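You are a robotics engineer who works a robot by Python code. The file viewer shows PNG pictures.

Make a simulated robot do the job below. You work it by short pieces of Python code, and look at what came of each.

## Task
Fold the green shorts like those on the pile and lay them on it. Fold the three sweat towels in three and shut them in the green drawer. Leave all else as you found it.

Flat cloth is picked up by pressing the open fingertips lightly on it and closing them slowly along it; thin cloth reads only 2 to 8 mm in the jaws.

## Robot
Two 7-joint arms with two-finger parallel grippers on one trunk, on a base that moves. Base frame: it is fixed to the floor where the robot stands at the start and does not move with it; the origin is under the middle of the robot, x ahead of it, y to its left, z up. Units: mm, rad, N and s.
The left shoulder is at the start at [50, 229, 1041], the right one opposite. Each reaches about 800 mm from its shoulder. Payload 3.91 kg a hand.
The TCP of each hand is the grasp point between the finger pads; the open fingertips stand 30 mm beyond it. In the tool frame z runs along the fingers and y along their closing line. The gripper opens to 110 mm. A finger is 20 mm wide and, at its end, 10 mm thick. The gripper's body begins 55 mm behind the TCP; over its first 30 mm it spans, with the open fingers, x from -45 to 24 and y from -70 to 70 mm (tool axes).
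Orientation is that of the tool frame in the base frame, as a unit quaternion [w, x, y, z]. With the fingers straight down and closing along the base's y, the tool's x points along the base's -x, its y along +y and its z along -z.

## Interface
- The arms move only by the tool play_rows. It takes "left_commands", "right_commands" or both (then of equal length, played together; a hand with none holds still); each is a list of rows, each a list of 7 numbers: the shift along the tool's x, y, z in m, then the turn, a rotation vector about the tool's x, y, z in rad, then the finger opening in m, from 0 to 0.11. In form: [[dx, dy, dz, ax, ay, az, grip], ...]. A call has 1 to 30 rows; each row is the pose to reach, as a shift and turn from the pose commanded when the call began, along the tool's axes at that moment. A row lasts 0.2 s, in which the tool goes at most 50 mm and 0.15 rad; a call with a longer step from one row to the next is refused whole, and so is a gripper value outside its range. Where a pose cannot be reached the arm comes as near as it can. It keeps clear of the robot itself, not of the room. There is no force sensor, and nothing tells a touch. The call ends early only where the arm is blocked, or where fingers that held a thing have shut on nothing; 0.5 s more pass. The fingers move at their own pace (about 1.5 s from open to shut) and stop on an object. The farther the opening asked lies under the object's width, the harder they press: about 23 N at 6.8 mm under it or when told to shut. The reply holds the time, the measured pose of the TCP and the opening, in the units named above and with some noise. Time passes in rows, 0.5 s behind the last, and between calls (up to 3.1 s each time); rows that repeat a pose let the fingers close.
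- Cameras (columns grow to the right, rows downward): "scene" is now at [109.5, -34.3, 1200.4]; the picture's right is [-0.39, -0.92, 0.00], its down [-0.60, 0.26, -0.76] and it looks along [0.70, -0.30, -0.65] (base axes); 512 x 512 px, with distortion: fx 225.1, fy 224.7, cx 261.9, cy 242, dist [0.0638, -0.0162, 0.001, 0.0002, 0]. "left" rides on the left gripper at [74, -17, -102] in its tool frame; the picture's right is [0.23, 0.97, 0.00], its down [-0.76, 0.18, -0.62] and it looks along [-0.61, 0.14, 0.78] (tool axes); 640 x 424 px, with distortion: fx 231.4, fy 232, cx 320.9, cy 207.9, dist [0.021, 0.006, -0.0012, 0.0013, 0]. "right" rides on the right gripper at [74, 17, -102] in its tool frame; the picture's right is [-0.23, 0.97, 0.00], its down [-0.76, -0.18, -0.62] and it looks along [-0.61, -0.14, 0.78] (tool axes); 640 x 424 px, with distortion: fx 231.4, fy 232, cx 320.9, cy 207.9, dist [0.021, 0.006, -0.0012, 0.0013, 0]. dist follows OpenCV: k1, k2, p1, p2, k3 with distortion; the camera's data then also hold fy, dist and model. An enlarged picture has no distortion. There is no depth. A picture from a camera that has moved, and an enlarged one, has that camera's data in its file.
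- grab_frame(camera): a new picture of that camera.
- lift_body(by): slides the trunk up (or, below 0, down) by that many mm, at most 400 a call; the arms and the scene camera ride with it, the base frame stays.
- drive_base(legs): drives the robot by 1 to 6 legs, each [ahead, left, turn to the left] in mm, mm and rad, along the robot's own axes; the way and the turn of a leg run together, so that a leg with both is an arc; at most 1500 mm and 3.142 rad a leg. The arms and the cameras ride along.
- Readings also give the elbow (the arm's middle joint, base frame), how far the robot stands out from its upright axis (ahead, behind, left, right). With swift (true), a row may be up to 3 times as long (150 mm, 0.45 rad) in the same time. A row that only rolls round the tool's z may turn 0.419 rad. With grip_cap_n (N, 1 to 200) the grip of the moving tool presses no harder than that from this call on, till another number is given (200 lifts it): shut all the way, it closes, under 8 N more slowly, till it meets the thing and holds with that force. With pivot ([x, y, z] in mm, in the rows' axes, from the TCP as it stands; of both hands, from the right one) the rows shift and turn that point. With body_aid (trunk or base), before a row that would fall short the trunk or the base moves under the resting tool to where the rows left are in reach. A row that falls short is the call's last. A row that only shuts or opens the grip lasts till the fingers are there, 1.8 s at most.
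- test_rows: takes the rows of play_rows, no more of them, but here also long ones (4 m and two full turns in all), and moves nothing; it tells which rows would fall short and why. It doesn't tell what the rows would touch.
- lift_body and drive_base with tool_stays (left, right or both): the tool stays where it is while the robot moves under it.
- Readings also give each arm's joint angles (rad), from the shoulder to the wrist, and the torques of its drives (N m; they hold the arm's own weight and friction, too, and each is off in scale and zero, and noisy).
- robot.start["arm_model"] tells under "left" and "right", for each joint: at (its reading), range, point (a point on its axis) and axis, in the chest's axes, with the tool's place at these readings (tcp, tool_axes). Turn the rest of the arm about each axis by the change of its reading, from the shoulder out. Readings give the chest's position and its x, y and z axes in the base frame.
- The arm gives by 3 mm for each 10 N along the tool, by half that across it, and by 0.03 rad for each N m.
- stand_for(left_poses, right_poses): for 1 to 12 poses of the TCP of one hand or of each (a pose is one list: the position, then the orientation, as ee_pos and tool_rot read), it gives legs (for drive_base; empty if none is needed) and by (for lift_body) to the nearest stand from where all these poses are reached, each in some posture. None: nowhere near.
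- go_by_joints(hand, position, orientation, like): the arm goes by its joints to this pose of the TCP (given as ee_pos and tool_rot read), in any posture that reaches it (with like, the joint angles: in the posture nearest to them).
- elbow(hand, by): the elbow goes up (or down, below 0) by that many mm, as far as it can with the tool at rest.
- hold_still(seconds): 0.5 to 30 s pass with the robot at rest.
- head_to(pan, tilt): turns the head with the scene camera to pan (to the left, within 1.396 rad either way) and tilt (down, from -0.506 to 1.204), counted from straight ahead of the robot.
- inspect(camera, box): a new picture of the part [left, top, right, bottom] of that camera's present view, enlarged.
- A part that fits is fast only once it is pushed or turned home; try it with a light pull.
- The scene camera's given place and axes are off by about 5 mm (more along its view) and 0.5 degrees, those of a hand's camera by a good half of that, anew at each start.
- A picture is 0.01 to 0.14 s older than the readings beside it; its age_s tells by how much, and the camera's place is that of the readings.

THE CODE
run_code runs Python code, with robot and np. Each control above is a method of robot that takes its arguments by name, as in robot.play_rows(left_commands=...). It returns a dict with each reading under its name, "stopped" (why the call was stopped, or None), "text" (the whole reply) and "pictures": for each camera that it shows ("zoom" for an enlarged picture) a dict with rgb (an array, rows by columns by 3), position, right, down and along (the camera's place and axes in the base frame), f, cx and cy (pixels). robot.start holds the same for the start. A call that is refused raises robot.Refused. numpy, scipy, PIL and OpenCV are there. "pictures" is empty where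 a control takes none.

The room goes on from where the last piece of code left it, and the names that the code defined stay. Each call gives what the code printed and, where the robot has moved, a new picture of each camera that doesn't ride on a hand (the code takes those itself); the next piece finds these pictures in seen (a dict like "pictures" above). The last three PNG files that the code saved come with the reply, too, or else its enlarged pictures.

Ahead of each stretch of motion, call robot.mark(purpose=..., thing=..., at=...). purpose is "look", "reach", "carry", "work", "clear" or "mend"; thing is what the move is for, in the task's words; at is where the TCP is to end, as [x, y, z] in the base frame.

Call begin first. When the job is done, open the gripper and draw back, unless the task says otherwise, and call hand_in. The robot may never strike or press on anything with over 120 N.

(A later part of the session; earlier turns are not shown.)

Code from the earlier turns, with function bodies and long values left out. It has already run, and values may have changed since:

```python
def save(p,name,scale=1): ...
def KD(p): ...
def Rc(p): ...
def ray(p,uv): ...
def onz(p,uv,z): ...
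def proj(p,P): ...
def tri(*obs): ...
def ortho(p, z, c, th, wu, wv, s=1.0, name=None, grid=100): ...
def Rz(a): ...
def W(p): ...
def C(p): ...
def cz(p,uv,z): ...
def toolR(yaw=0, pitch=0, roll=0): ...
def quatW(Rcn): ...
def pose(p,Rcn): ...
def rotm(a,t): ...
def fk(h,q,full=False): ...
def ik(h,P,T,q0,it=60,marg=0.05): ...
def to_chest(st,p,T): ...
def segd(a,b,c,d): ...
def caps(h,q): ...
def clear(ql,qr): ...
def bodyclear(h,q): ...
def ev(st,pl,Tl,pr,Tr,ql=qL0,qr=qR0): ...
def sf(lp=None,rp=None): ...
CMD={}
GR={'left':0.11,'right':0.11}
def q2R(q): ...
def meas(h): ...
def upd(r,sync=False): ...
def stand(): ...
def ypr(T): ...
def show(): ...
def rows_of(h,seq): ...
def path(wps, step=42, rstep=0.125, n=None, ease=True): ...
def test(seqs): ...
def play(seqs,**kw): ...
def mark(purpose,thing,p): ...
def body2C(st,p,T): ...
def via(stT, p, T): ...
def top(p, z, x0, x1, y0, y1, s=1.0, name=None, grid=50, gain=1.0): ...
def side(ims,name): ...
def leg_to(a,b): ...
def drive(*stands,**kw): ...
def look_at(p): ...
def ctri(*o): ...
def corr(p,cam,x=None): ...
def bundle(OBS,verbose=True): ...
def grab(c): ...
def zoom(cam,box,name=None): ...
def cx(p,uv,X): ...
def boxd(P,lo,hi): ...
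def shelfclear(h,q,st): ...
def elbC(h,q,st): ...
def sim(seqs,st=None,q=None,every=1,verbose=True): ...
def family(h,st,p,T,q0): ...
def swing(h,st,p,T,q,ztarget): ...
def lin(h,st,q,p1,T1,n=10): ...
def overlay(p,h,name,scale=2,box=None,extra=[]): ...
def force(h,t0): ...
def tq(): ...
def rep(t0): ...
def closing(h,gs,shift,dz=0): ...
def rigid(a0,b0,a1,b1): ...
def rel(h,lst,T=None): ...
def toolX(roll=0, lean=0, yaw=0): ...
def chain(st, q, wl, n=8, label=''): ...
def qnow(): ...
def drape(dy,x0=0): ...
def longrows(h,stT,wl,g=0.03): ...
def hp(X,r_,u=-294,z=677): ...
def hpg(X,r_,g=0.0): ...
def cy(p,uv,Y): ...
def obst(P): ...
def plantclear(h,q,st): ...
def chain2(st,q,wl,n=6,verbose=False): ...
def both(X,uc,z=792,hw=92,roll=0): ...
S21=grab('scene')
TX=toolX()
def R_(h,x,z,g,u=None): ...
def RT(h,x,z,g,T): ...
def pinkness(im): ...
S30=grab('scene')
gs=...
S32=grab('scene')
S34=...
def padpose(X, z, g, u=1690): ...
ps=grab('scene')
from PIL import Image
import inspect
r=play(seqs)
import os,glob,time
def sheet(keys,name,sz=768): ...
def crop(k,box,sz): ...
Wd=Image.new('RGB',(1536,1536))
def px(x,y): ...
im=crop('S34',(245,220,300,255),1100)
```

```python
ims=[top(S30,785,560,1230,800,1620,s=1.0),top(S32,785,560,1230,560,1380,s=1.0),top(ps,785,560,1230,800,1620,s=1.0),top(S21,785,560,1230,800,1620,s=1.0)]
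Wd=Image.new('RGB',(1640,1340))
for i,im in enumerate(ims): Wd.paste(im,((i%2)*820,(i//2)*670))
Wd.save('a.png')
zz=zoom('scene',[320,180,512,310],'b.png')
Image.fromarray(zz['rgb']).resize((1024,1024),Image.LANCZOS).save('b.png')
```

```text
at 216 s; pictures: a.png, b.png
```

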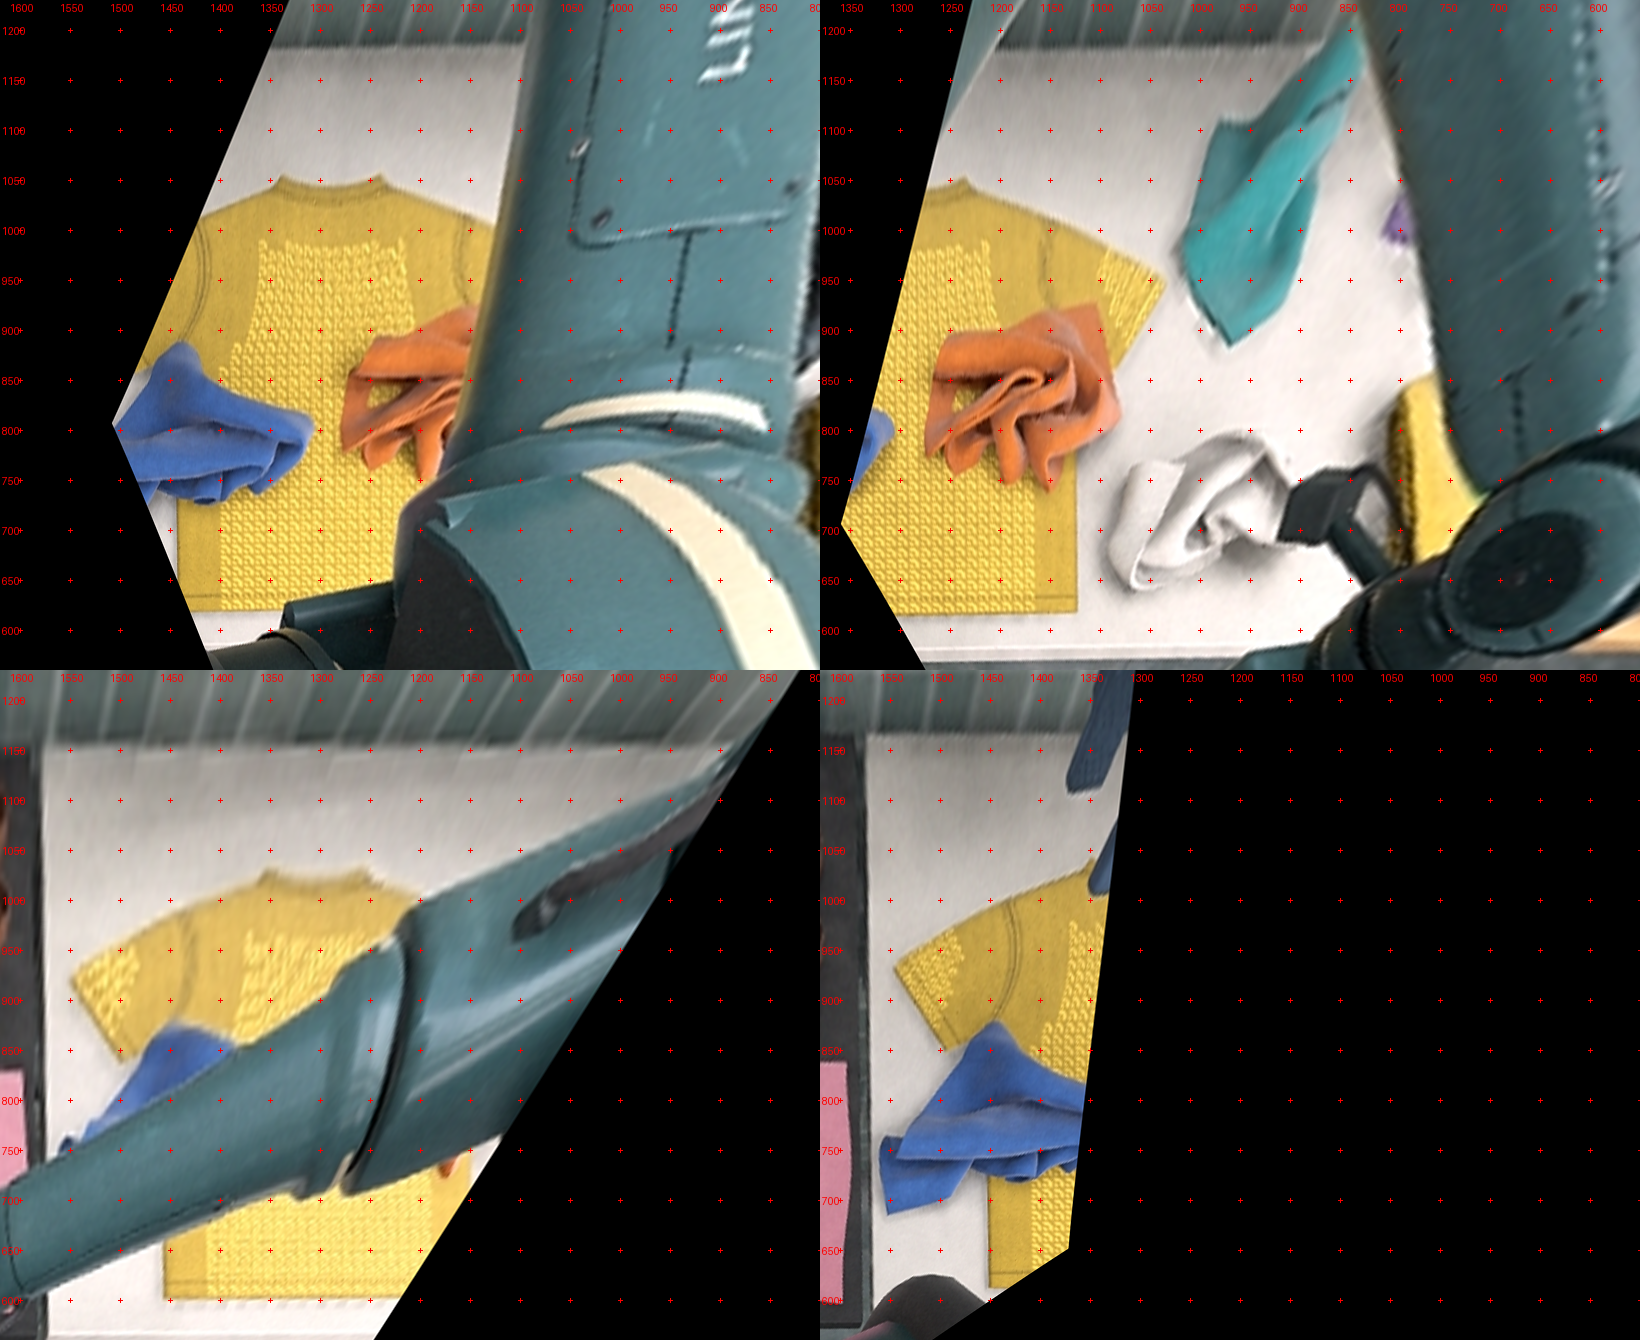

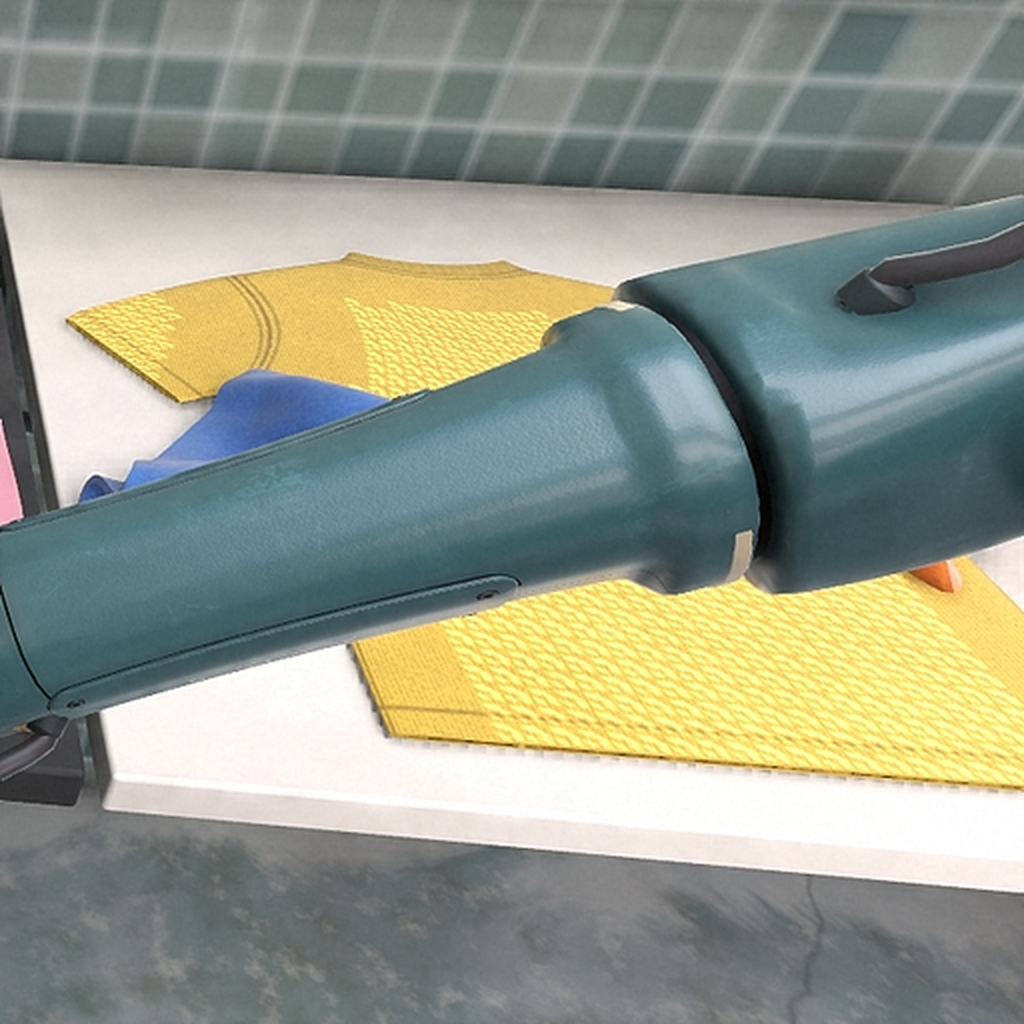

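```python
T2=toolX(0.2)
seqs=path({'right':[((570,1680,815),toolX(0.5),0.05),((670,1560,880),toolX(0.35),0.05),((755,1440,885),T2,0.05)]})
print('every row' in test(seqs)['text'])
q=sim(seqs,every=4)
```

```text
every row is in reach
True
0 {'right': 0} arms 63 shelf 589 body 160 165 elbL [ 338.3 2159.4 1096.6] elbR [ 457.2 1413.9 1081.2]
4 {'right': 0} arms 172 shelf 589 body 160 249 elbL [ 338.3 2159.4 1096.6] elbR [ 428.4 1339.6 1112.8]
8 {'right': 0} arms 332 shelf 589 body 160 290 elbL [ 338.3 2159.4 1096.6] elbR [ 426.6 1322.9 1091. ]
10 {'right': 0} arms 338 shelf 589 body 160 286 elbL [ 338.3 2159.4 1096.6] elbR [ 435.1 1336.6 1080.7]
at 216 s; pictures: scene
```

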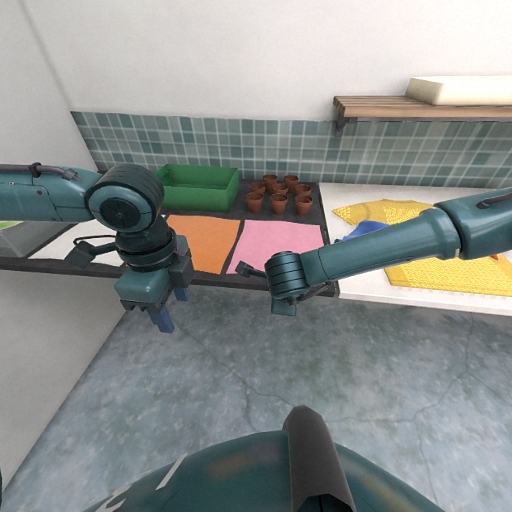

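```python
mark('look','sweat towels (is the crumpled blue cloth one of them)',(755,1440,885))
r=play(seqs)
R40=grab('right'); Image.fromarray(R40['rgb']).resize((1280,848)).save('r.png')
Zb0=zoom('scene',[320,180,460,300],'b.png')
Image.fromarray(Zb0['rgb']).resize((1024,1024),Image.LANCZOS).save('b.png')
```

```text
at 219 s; pictures: scene, r.png, b.png
```

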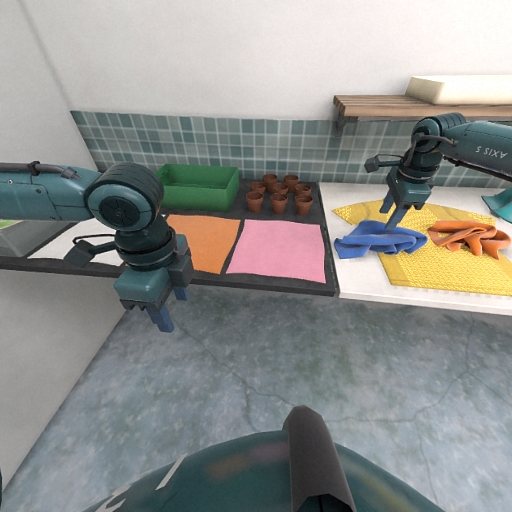

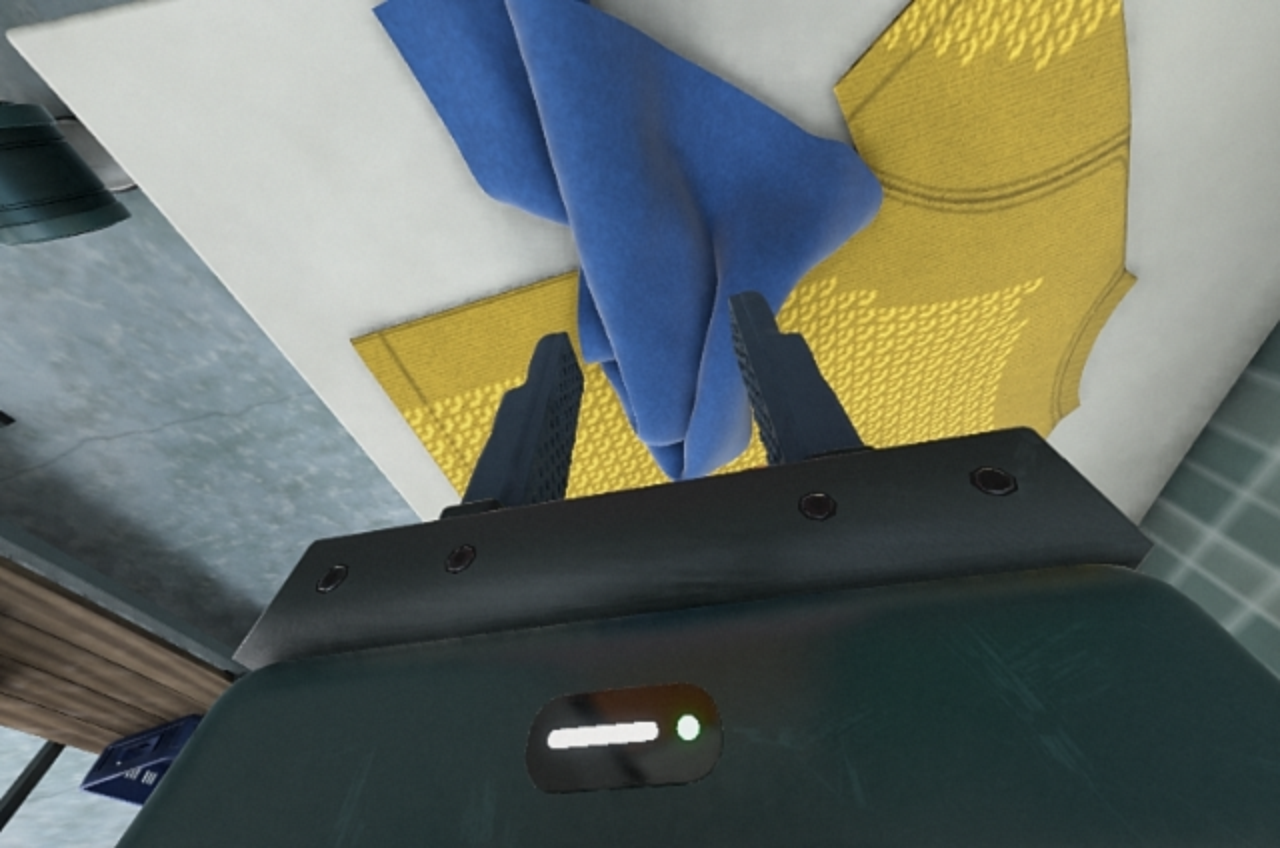

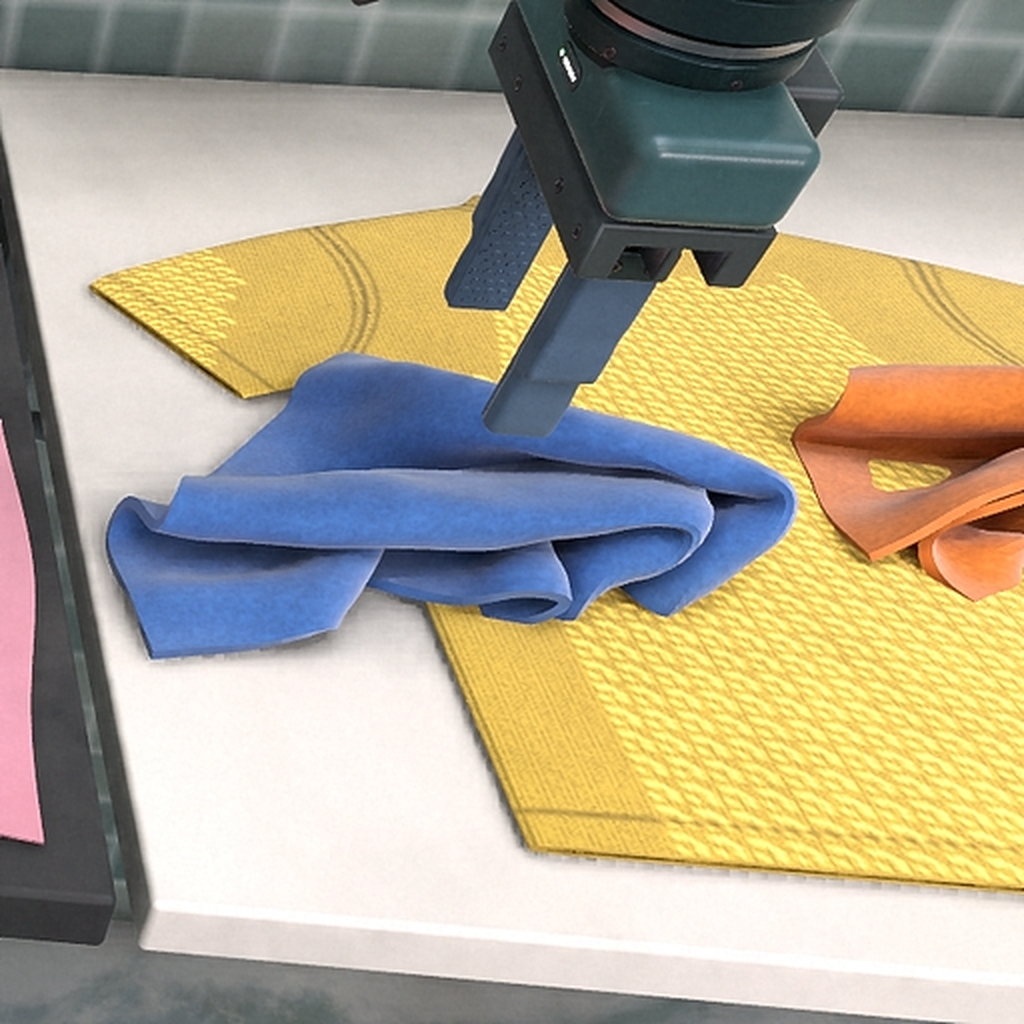

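```python
h=Zb0['rgb'].shape[0]/1024
def tt(a,b):
    return ctri((Zb0,(a[0]*h,a[1]*h)),(R40,(b[0]/2,b[1]/2)))
try:
    for a_,b_ in [((712,510),(668,445)),((793,495),(680,480)),((150,657),(374,10)),((527,848),(352,340)),((243,397),(836,90)),((140,900),(8,32)),((340,627),(487,195))]:
        print(a_,tt(a_,b_))
except Exception as e: print('err',e)
```

```text
(712, 510) (array([ 761.8, 1347.9,  800.4]), [2.2, 2.2])
(793, 495) (array([ 762.9, 1324.6,  807.7]), [0.6, 0.6])
(150, 657) (array([ 703.7, 1545. ,  757. ]), [2.4, 2.4])
(527, 848) (array([ 626.7, 1437.6,  758.2]), [2.4, 2.4])
(243, 397) (array([ 877.3, 1480.7,  757.8]), [3.0, 3.0])
(140, 900) (array([ 592.6, 1561.2,  753.5]), [3.9, 3.9])
(340, 627) (array([ 716.8, 1480.8,  768. ]), [0.2, 0.2])
at 219 s; pictures: none, as the robot has not moved
```

```python
t0=tq()
mark('look','sweat towels (feel the crumpled blue cloth)',(758,1435,820))
seqs=path({'right':[((757,1437,845),toolX(0.1),0.05),((758,1435,822),toolX(0.05),0.05)]},step=20)
r=play(seqs); rep(t0)
R41=grab('right'); Image.fromarray(R41['rgb']).resize((1280,848)).save('r.png')
Zb1=zoom('scene',[320,180,460,300],'b.png')
Image.fromarray(Zb1['rgb']).resize((1024,1024),Image.LANCZOS).save('b.png')
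```

```text
left cmd [ 437.9 1876.6  876.3] err [-0.3 -0.1 -0.6] ypr [-1.577, 0.003, 0.0] F [-1.1 -1.8  0.3] open 50.1 [8.68, -1.38, 5.18, -1.51, -0.07, -0.11, -0.14]
right cmd [ 758. 1435.  822.] err [-0.8  0.6 -2.2] ypr [-1.571, 0.002, 0.048] F [ 2.8  2.  -2.9] open 50.4 [23.96, 0.14, 4.74, -1.0, -0.08, -0.25, 0.07]
at 220 s; pictures: scene, r.png, b.png
```

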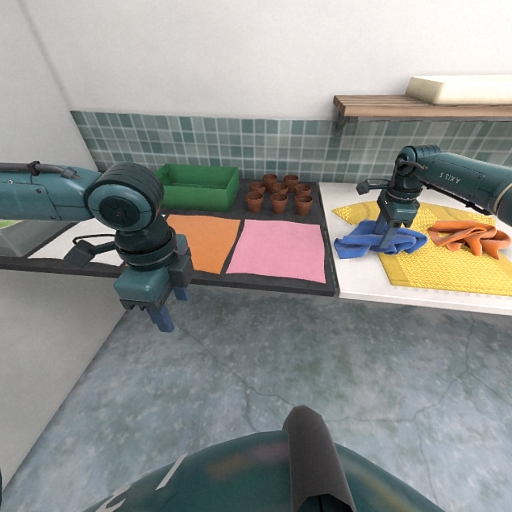

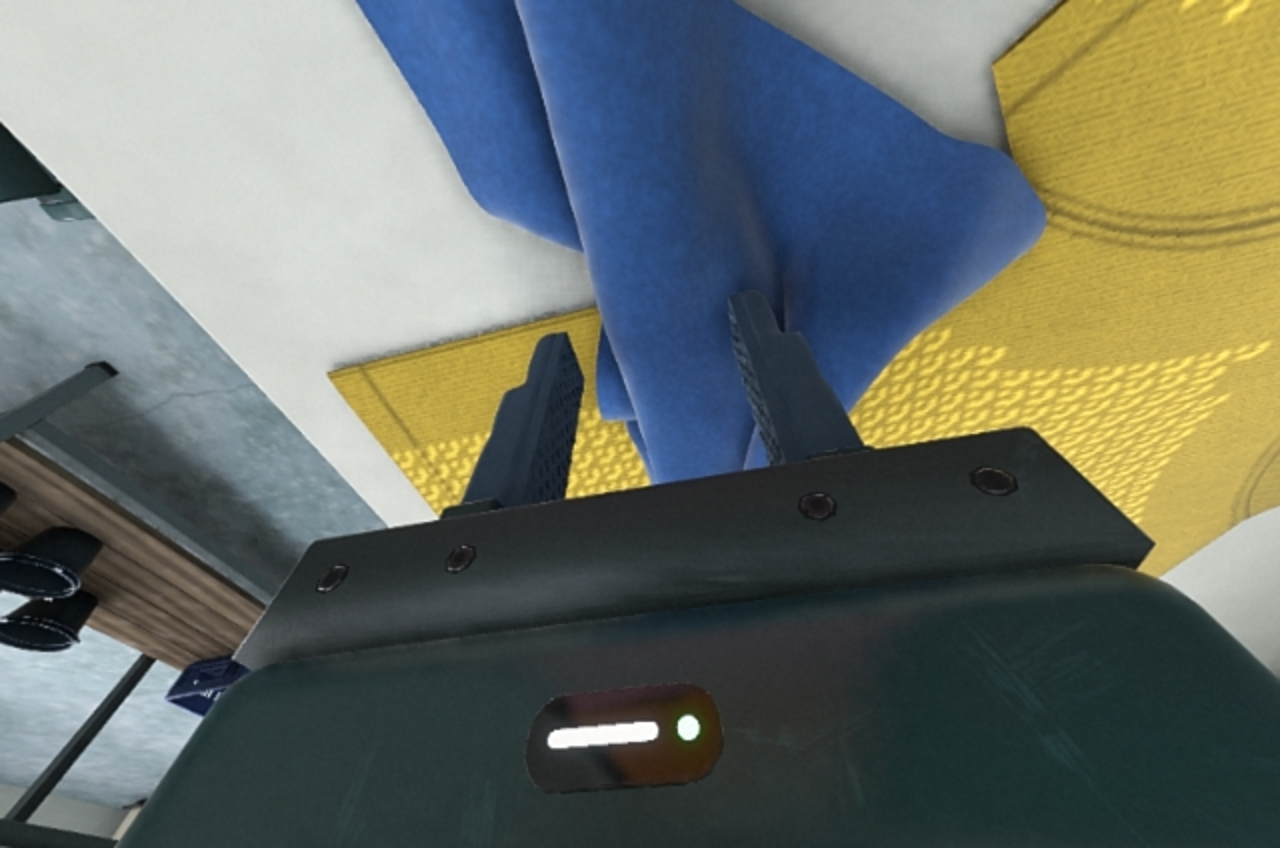

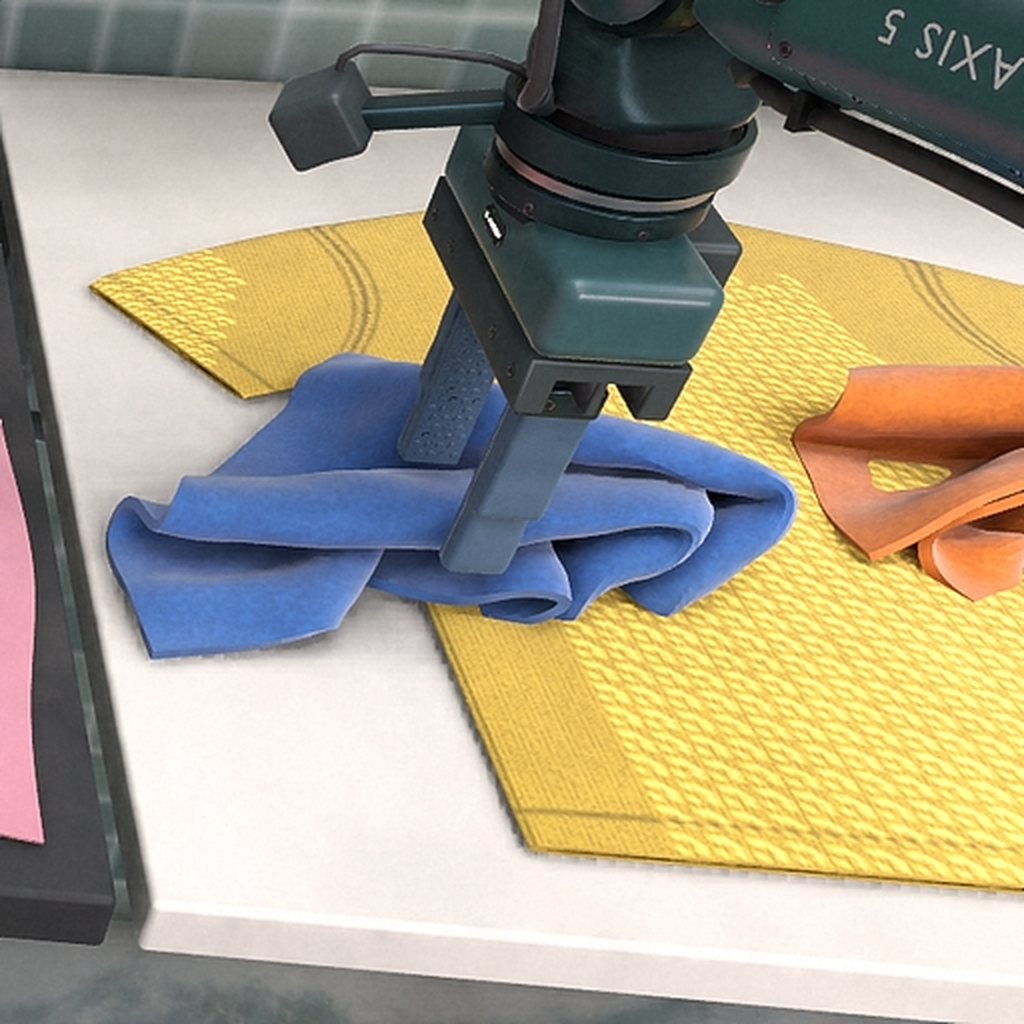

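```python
t0=tq()
Tq=toolX(0.05)
seqs={'right':[(np.array([759,1435,816.]),Tq,0.05),(np.array([760,1435,811.]),Tq,0.046),(np.array([760,1435,810.]),Tq,0.038),(np.array([760,1435,810.]),Tq,0.03),(np.array([760,1435,810.]),Tq,0.022),(np.array([760,1435,810.]),Tq,0.022)]}
r=play(seqs); rep(t0)
R42=grab('right'); Image.fromarray(R42['rgb']).resize((1280,848)).save('r.png')
Zb2=zoom('scene',[320,180,460,300],'b.png')
Image.fromarray(Zb2['rgb']).resize((1024,1024),Image.LANCZOS).save('b.png')
```

```text
left cmd [ 437.9 1876.6  876.3] err [-0.3 -0.1 -0.7] ypr [-1.577, 0.003, 0.0] F [ 1.8 -0.3 -1.5] open 50.1 [8.8, -1.2, 5.39, -0.86, -0.04, -0.13, 0.0]
right cmd [ 760. 1435.  810.] err [-0.2 -0.1 -1.9] ypr [-1.569, 0.004, 0.047] F [ 0.1 -0.1  0.7] open 20.3 [23.48, -0.08, 4.65, -1.24, 0.04, -0.08, 0.06]
at 222 s; pictures: scene, r.png, b.png
```

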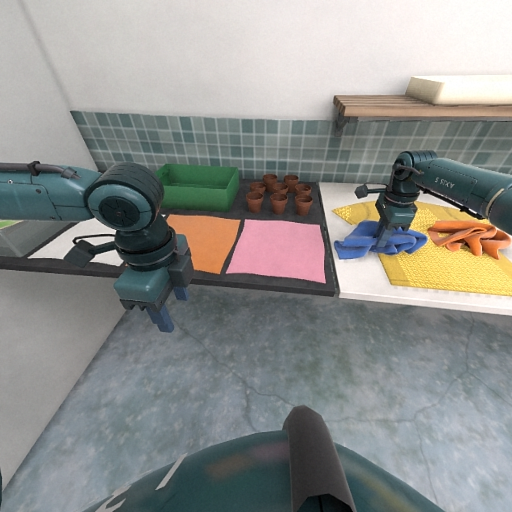

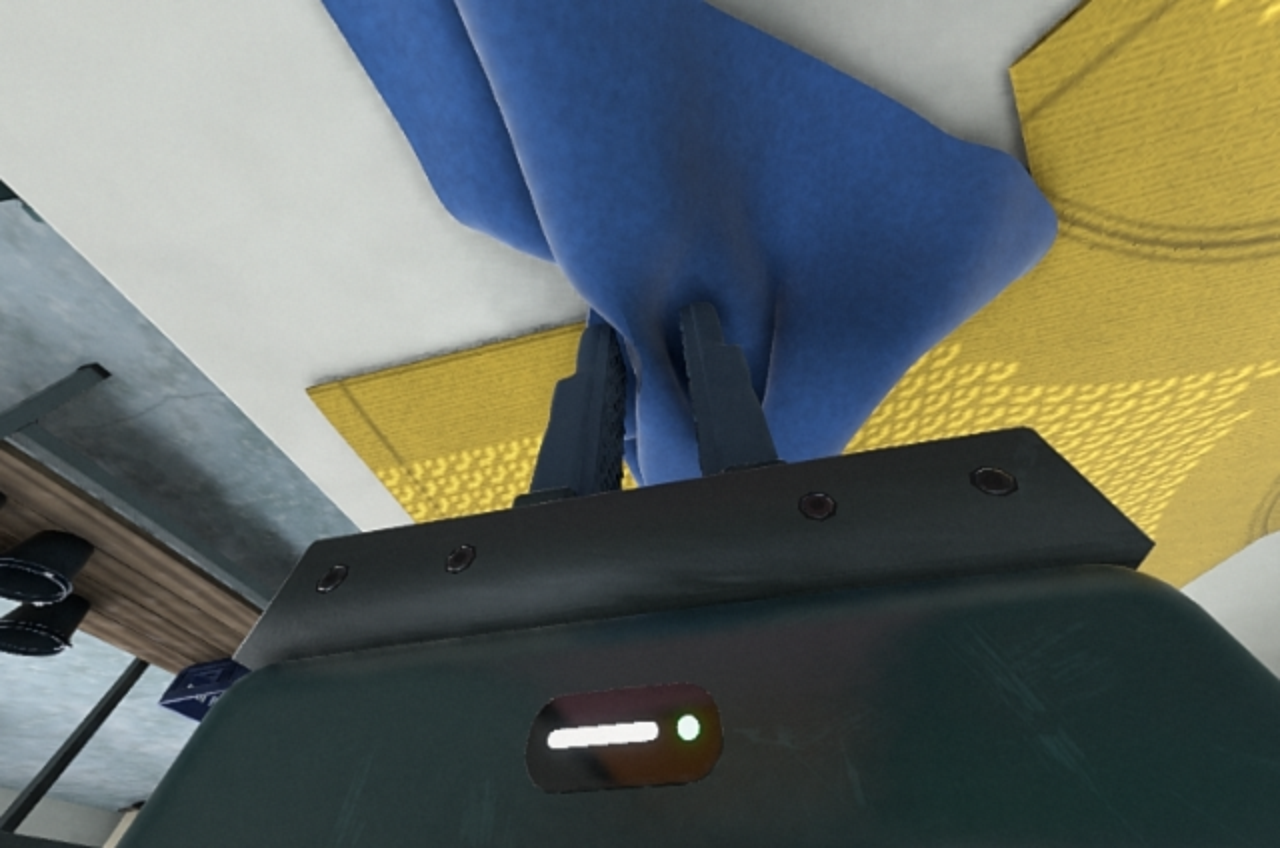

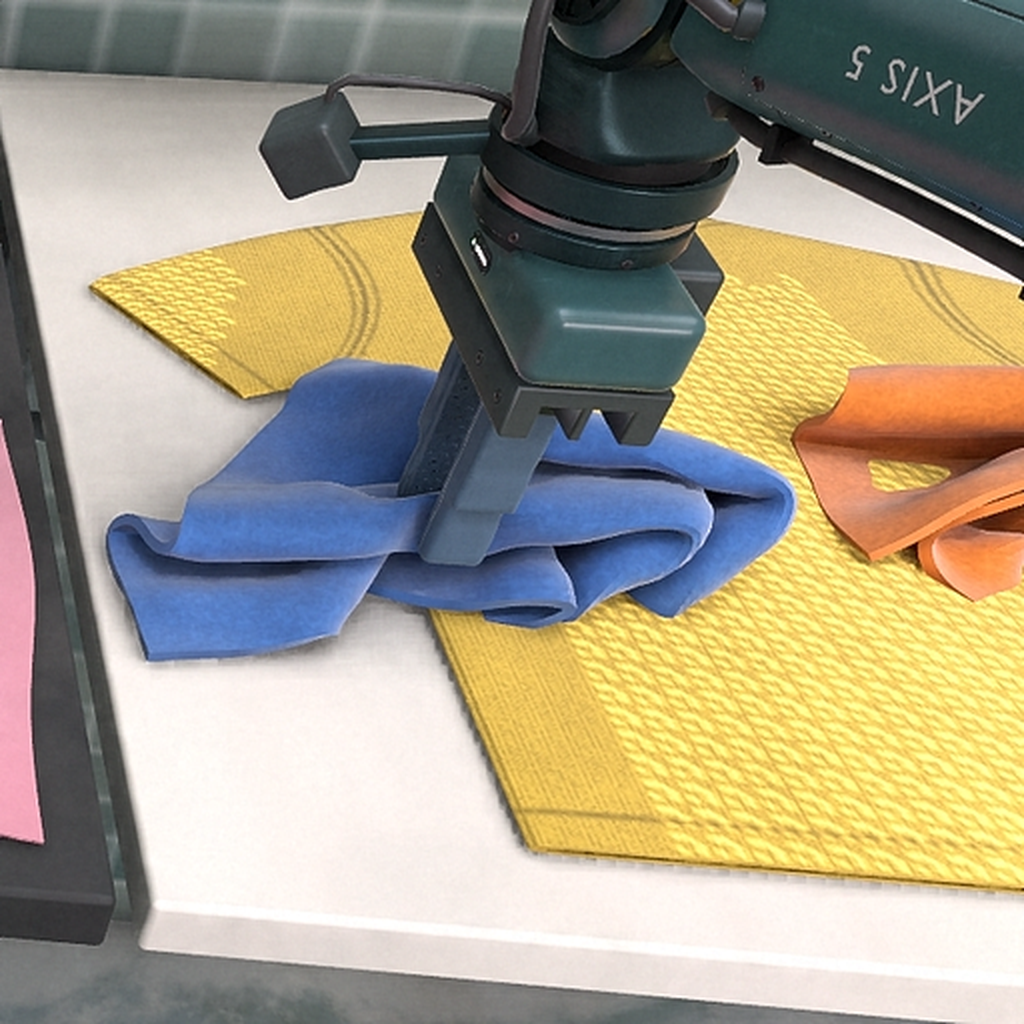

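```python
print(gs)
Tq=toolX(0.05)
mark('clear','blue sweat towel',(640,1500,930))
s1=[(np.array([760,1435,812.]),Tq,0.032),(np.array([760,1435,822.]),Tq,0.04)]
CM0=CMD['right'];G0=GR['right']
CMD['right']=(s1[-1][0],Tq);GR['right']=0.04
s2=path({'right':[((745,1445,880),TX,0.04),((640,1500,930),TX,0.04)]})['right']
CMD['right']=CM0;GR['right']=G0
seqs={'right':s1+s2}
print('every row' in test(seqs)['text'])
q=sim(seqs,every=4)
for t in np.linspace(0,1,6):
    st=(106+t*(230-106),1688+t*(1320-1688),0,1027)
    print(np.round(st),round(plantclear('left',q['left'],st)))
```

```text
[np.float64(0.056), np.float64(0.052000000000000005), np.float64(0.04800000000000001), np.float64(0.04400000000000001), np.float64(0.040000000000000015), np.float64(0.03600000000000002), np.float64(0.03200000000000002), np.float64(0.028000000000000025)]
every row is in reach
True
0 {'right': 0} arms 338 shelf 589 body 159 268 elbL [ 338.3 2159.5 1095.4] elbR [ 455.9 1382.9 1030.1]
4 {'right': 0} arms 338 shelf 589 body 159 273 elbL [ 338.3 2159.5 1095.4] elbR [ 446.3 1364.7 1076.6]
8 {'right': 0} arms 287 shelf 589 body 159 292 elbL [ 338.3 2159.5 1095.4] elbR [ 411.1 1305.4 1110.6]
[ 106. 1688.    0. 1027.] 39
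[ 131. 1614.    0. 1027.] 91
[ 156. 1541.    0. 1027.] 156
[ 180. 1467.    0. 1027.] 200
[ 205. 1394.    0. 1027.] 254
[ 230. 1320.    0. 1027.] 317
at 222 s; pictures: scene
```

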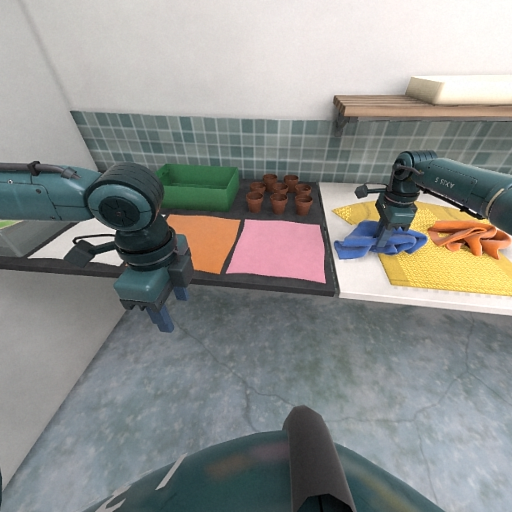

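```python
r=play(seqs)
R43=grab('right'); Zb3=zoom('scene',[320,180,460,300])
mark('reach','blue sweat towel',(562,1509,876))
r=drive((230,1320,0.0))
print(stand(),meas('left')[0],meas('right')[0])
S40=grab('scene'); L44=grab('left'); R44=grab('right')
Image.fromarray(S40['rgb']).resize((1024,1024),Image.LANCZOS).save('s.png')
Image.fromarray(L44['rgb']).resize((1280,848)).save('l.png')
Image.fromarray(R44['rgb']).resize((1280,848)).save('r.png')
```

```text
(np.float64(227.3637024745446), np.float64(1320.6349104870228), np.float64(0.0008325680137103997), np.float64(1025.3)) [ 557.7 1511.2  875.6] [ 762.3 1135.4  928.6]
at 228 s; pictures: scene, s.png, l.png, r.png
```

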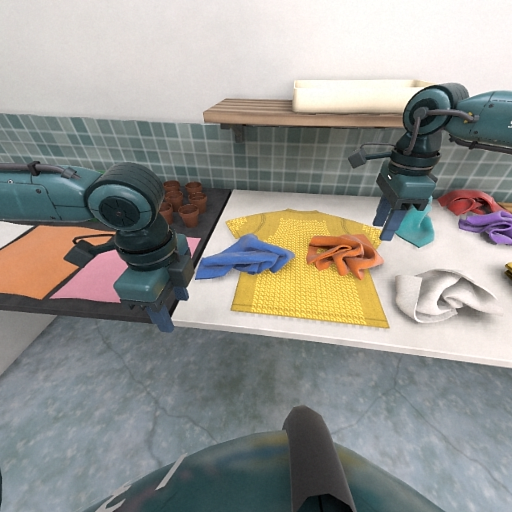

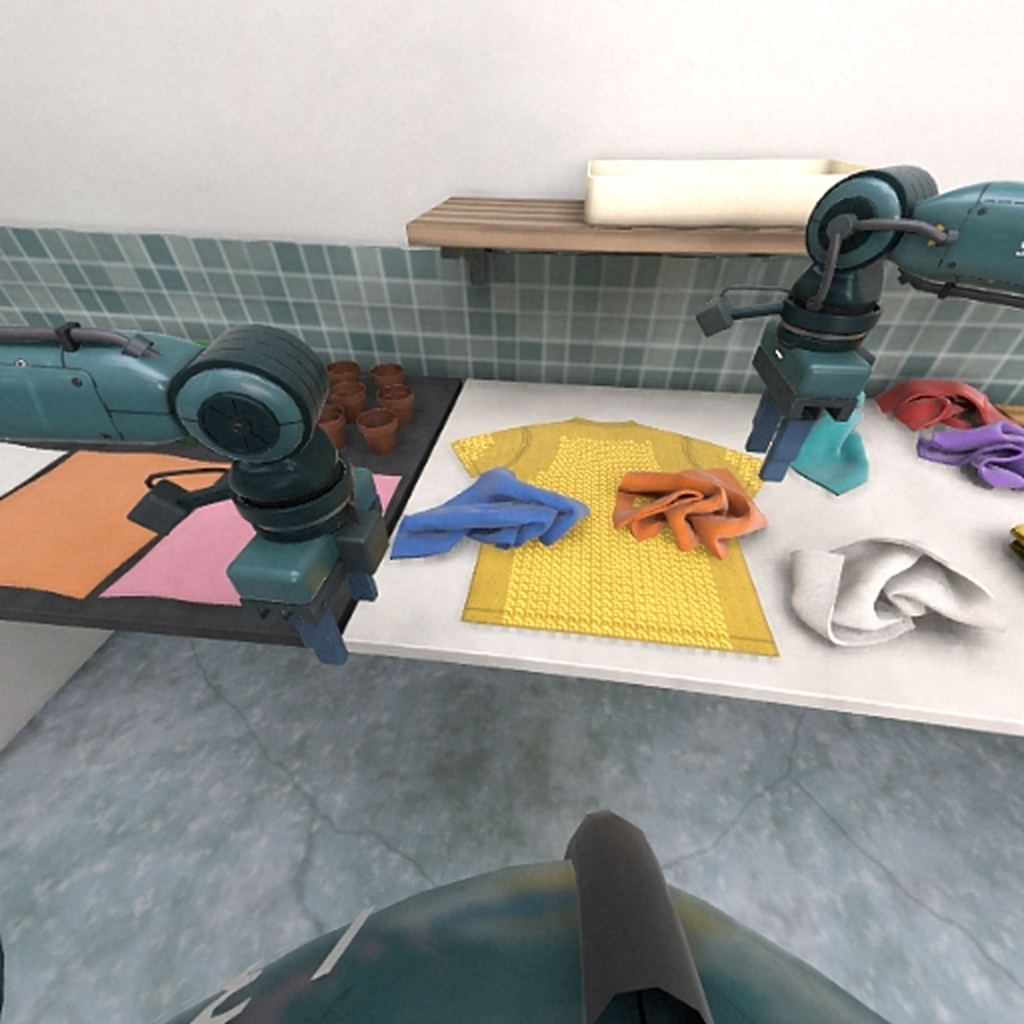

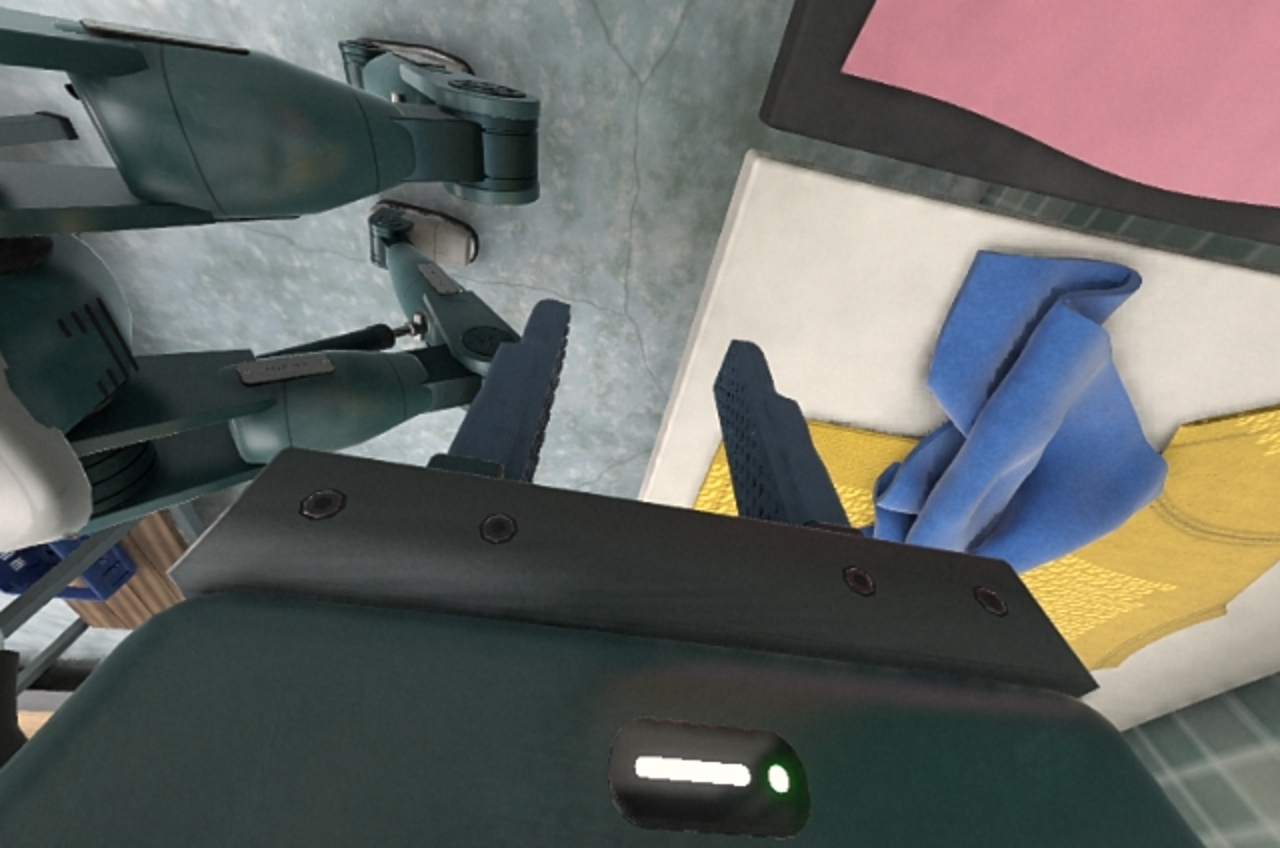

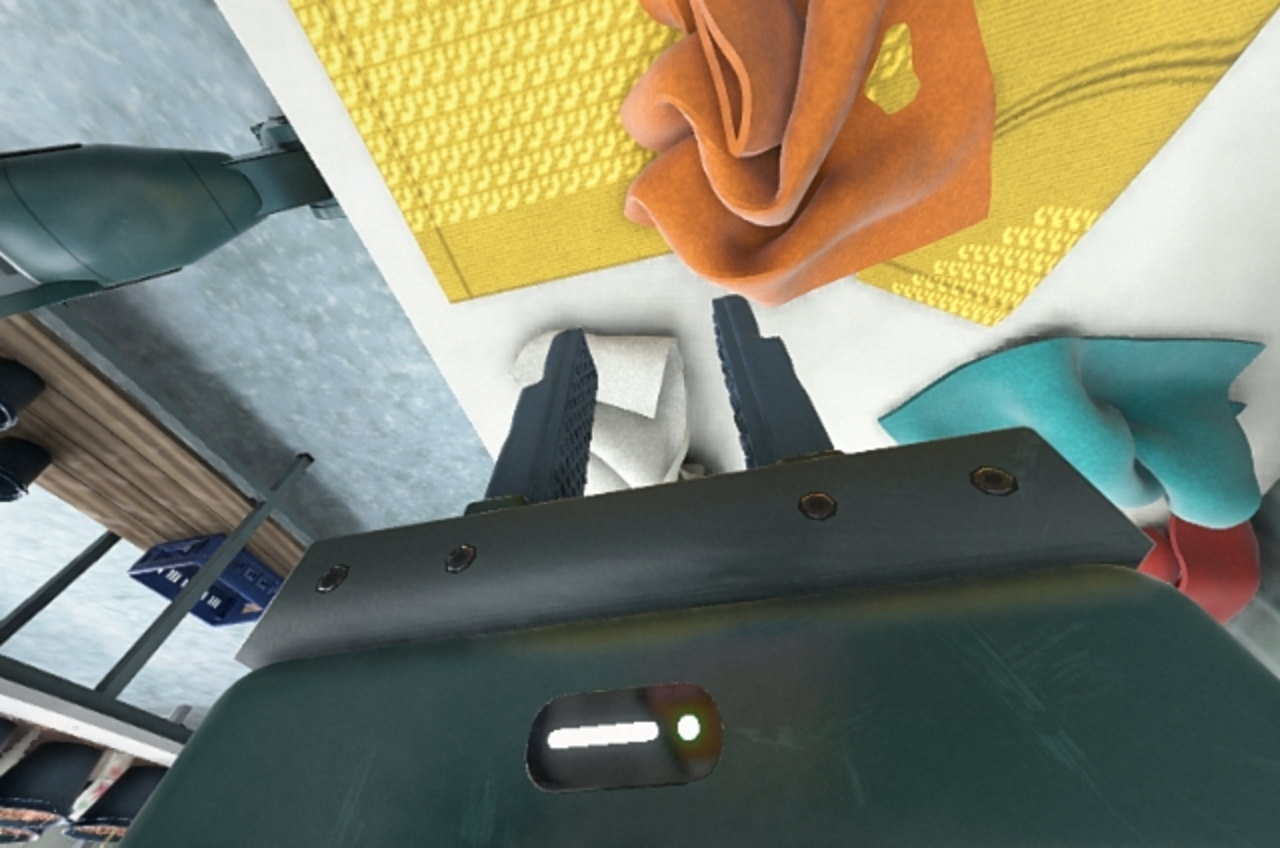

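```python
def zsheet(items,name,sz=768,cols=2):
    out=[];ims=[]
    for cam,box in items:
        p=zoom(cam,box); out.append(p); im=Image.fromarray(p['rgb']); ims.append(im.resize((sz,int(sz*im.height/im.width)),Image.LANCZOS))
    H=max(i.height for i in ims)
    Wd=Image.new('RGB',(sz*cols,H*((len(ims)+cols-1)//cols)))
    for i,im in enumerate(ims): Wd.paste(im,((i%cols)*sz,(i//cols)*H))
    Wd.save(name); return out
ZZ=zsheet([('scene',[190,205,300,315]),('scene',[300,210,390,300]),('scene',[390,240,512,350]),('scene',[385,160,512,270])],'a.png')
ZH=zsheet([('left',[420,110,600,290]),('right',[290,0,510,160]),('right',[240,140,380,260]),('right',[430,140,640,320])],'b.png')
```

```text
at 228 s; pictures: a.png, b.png
```

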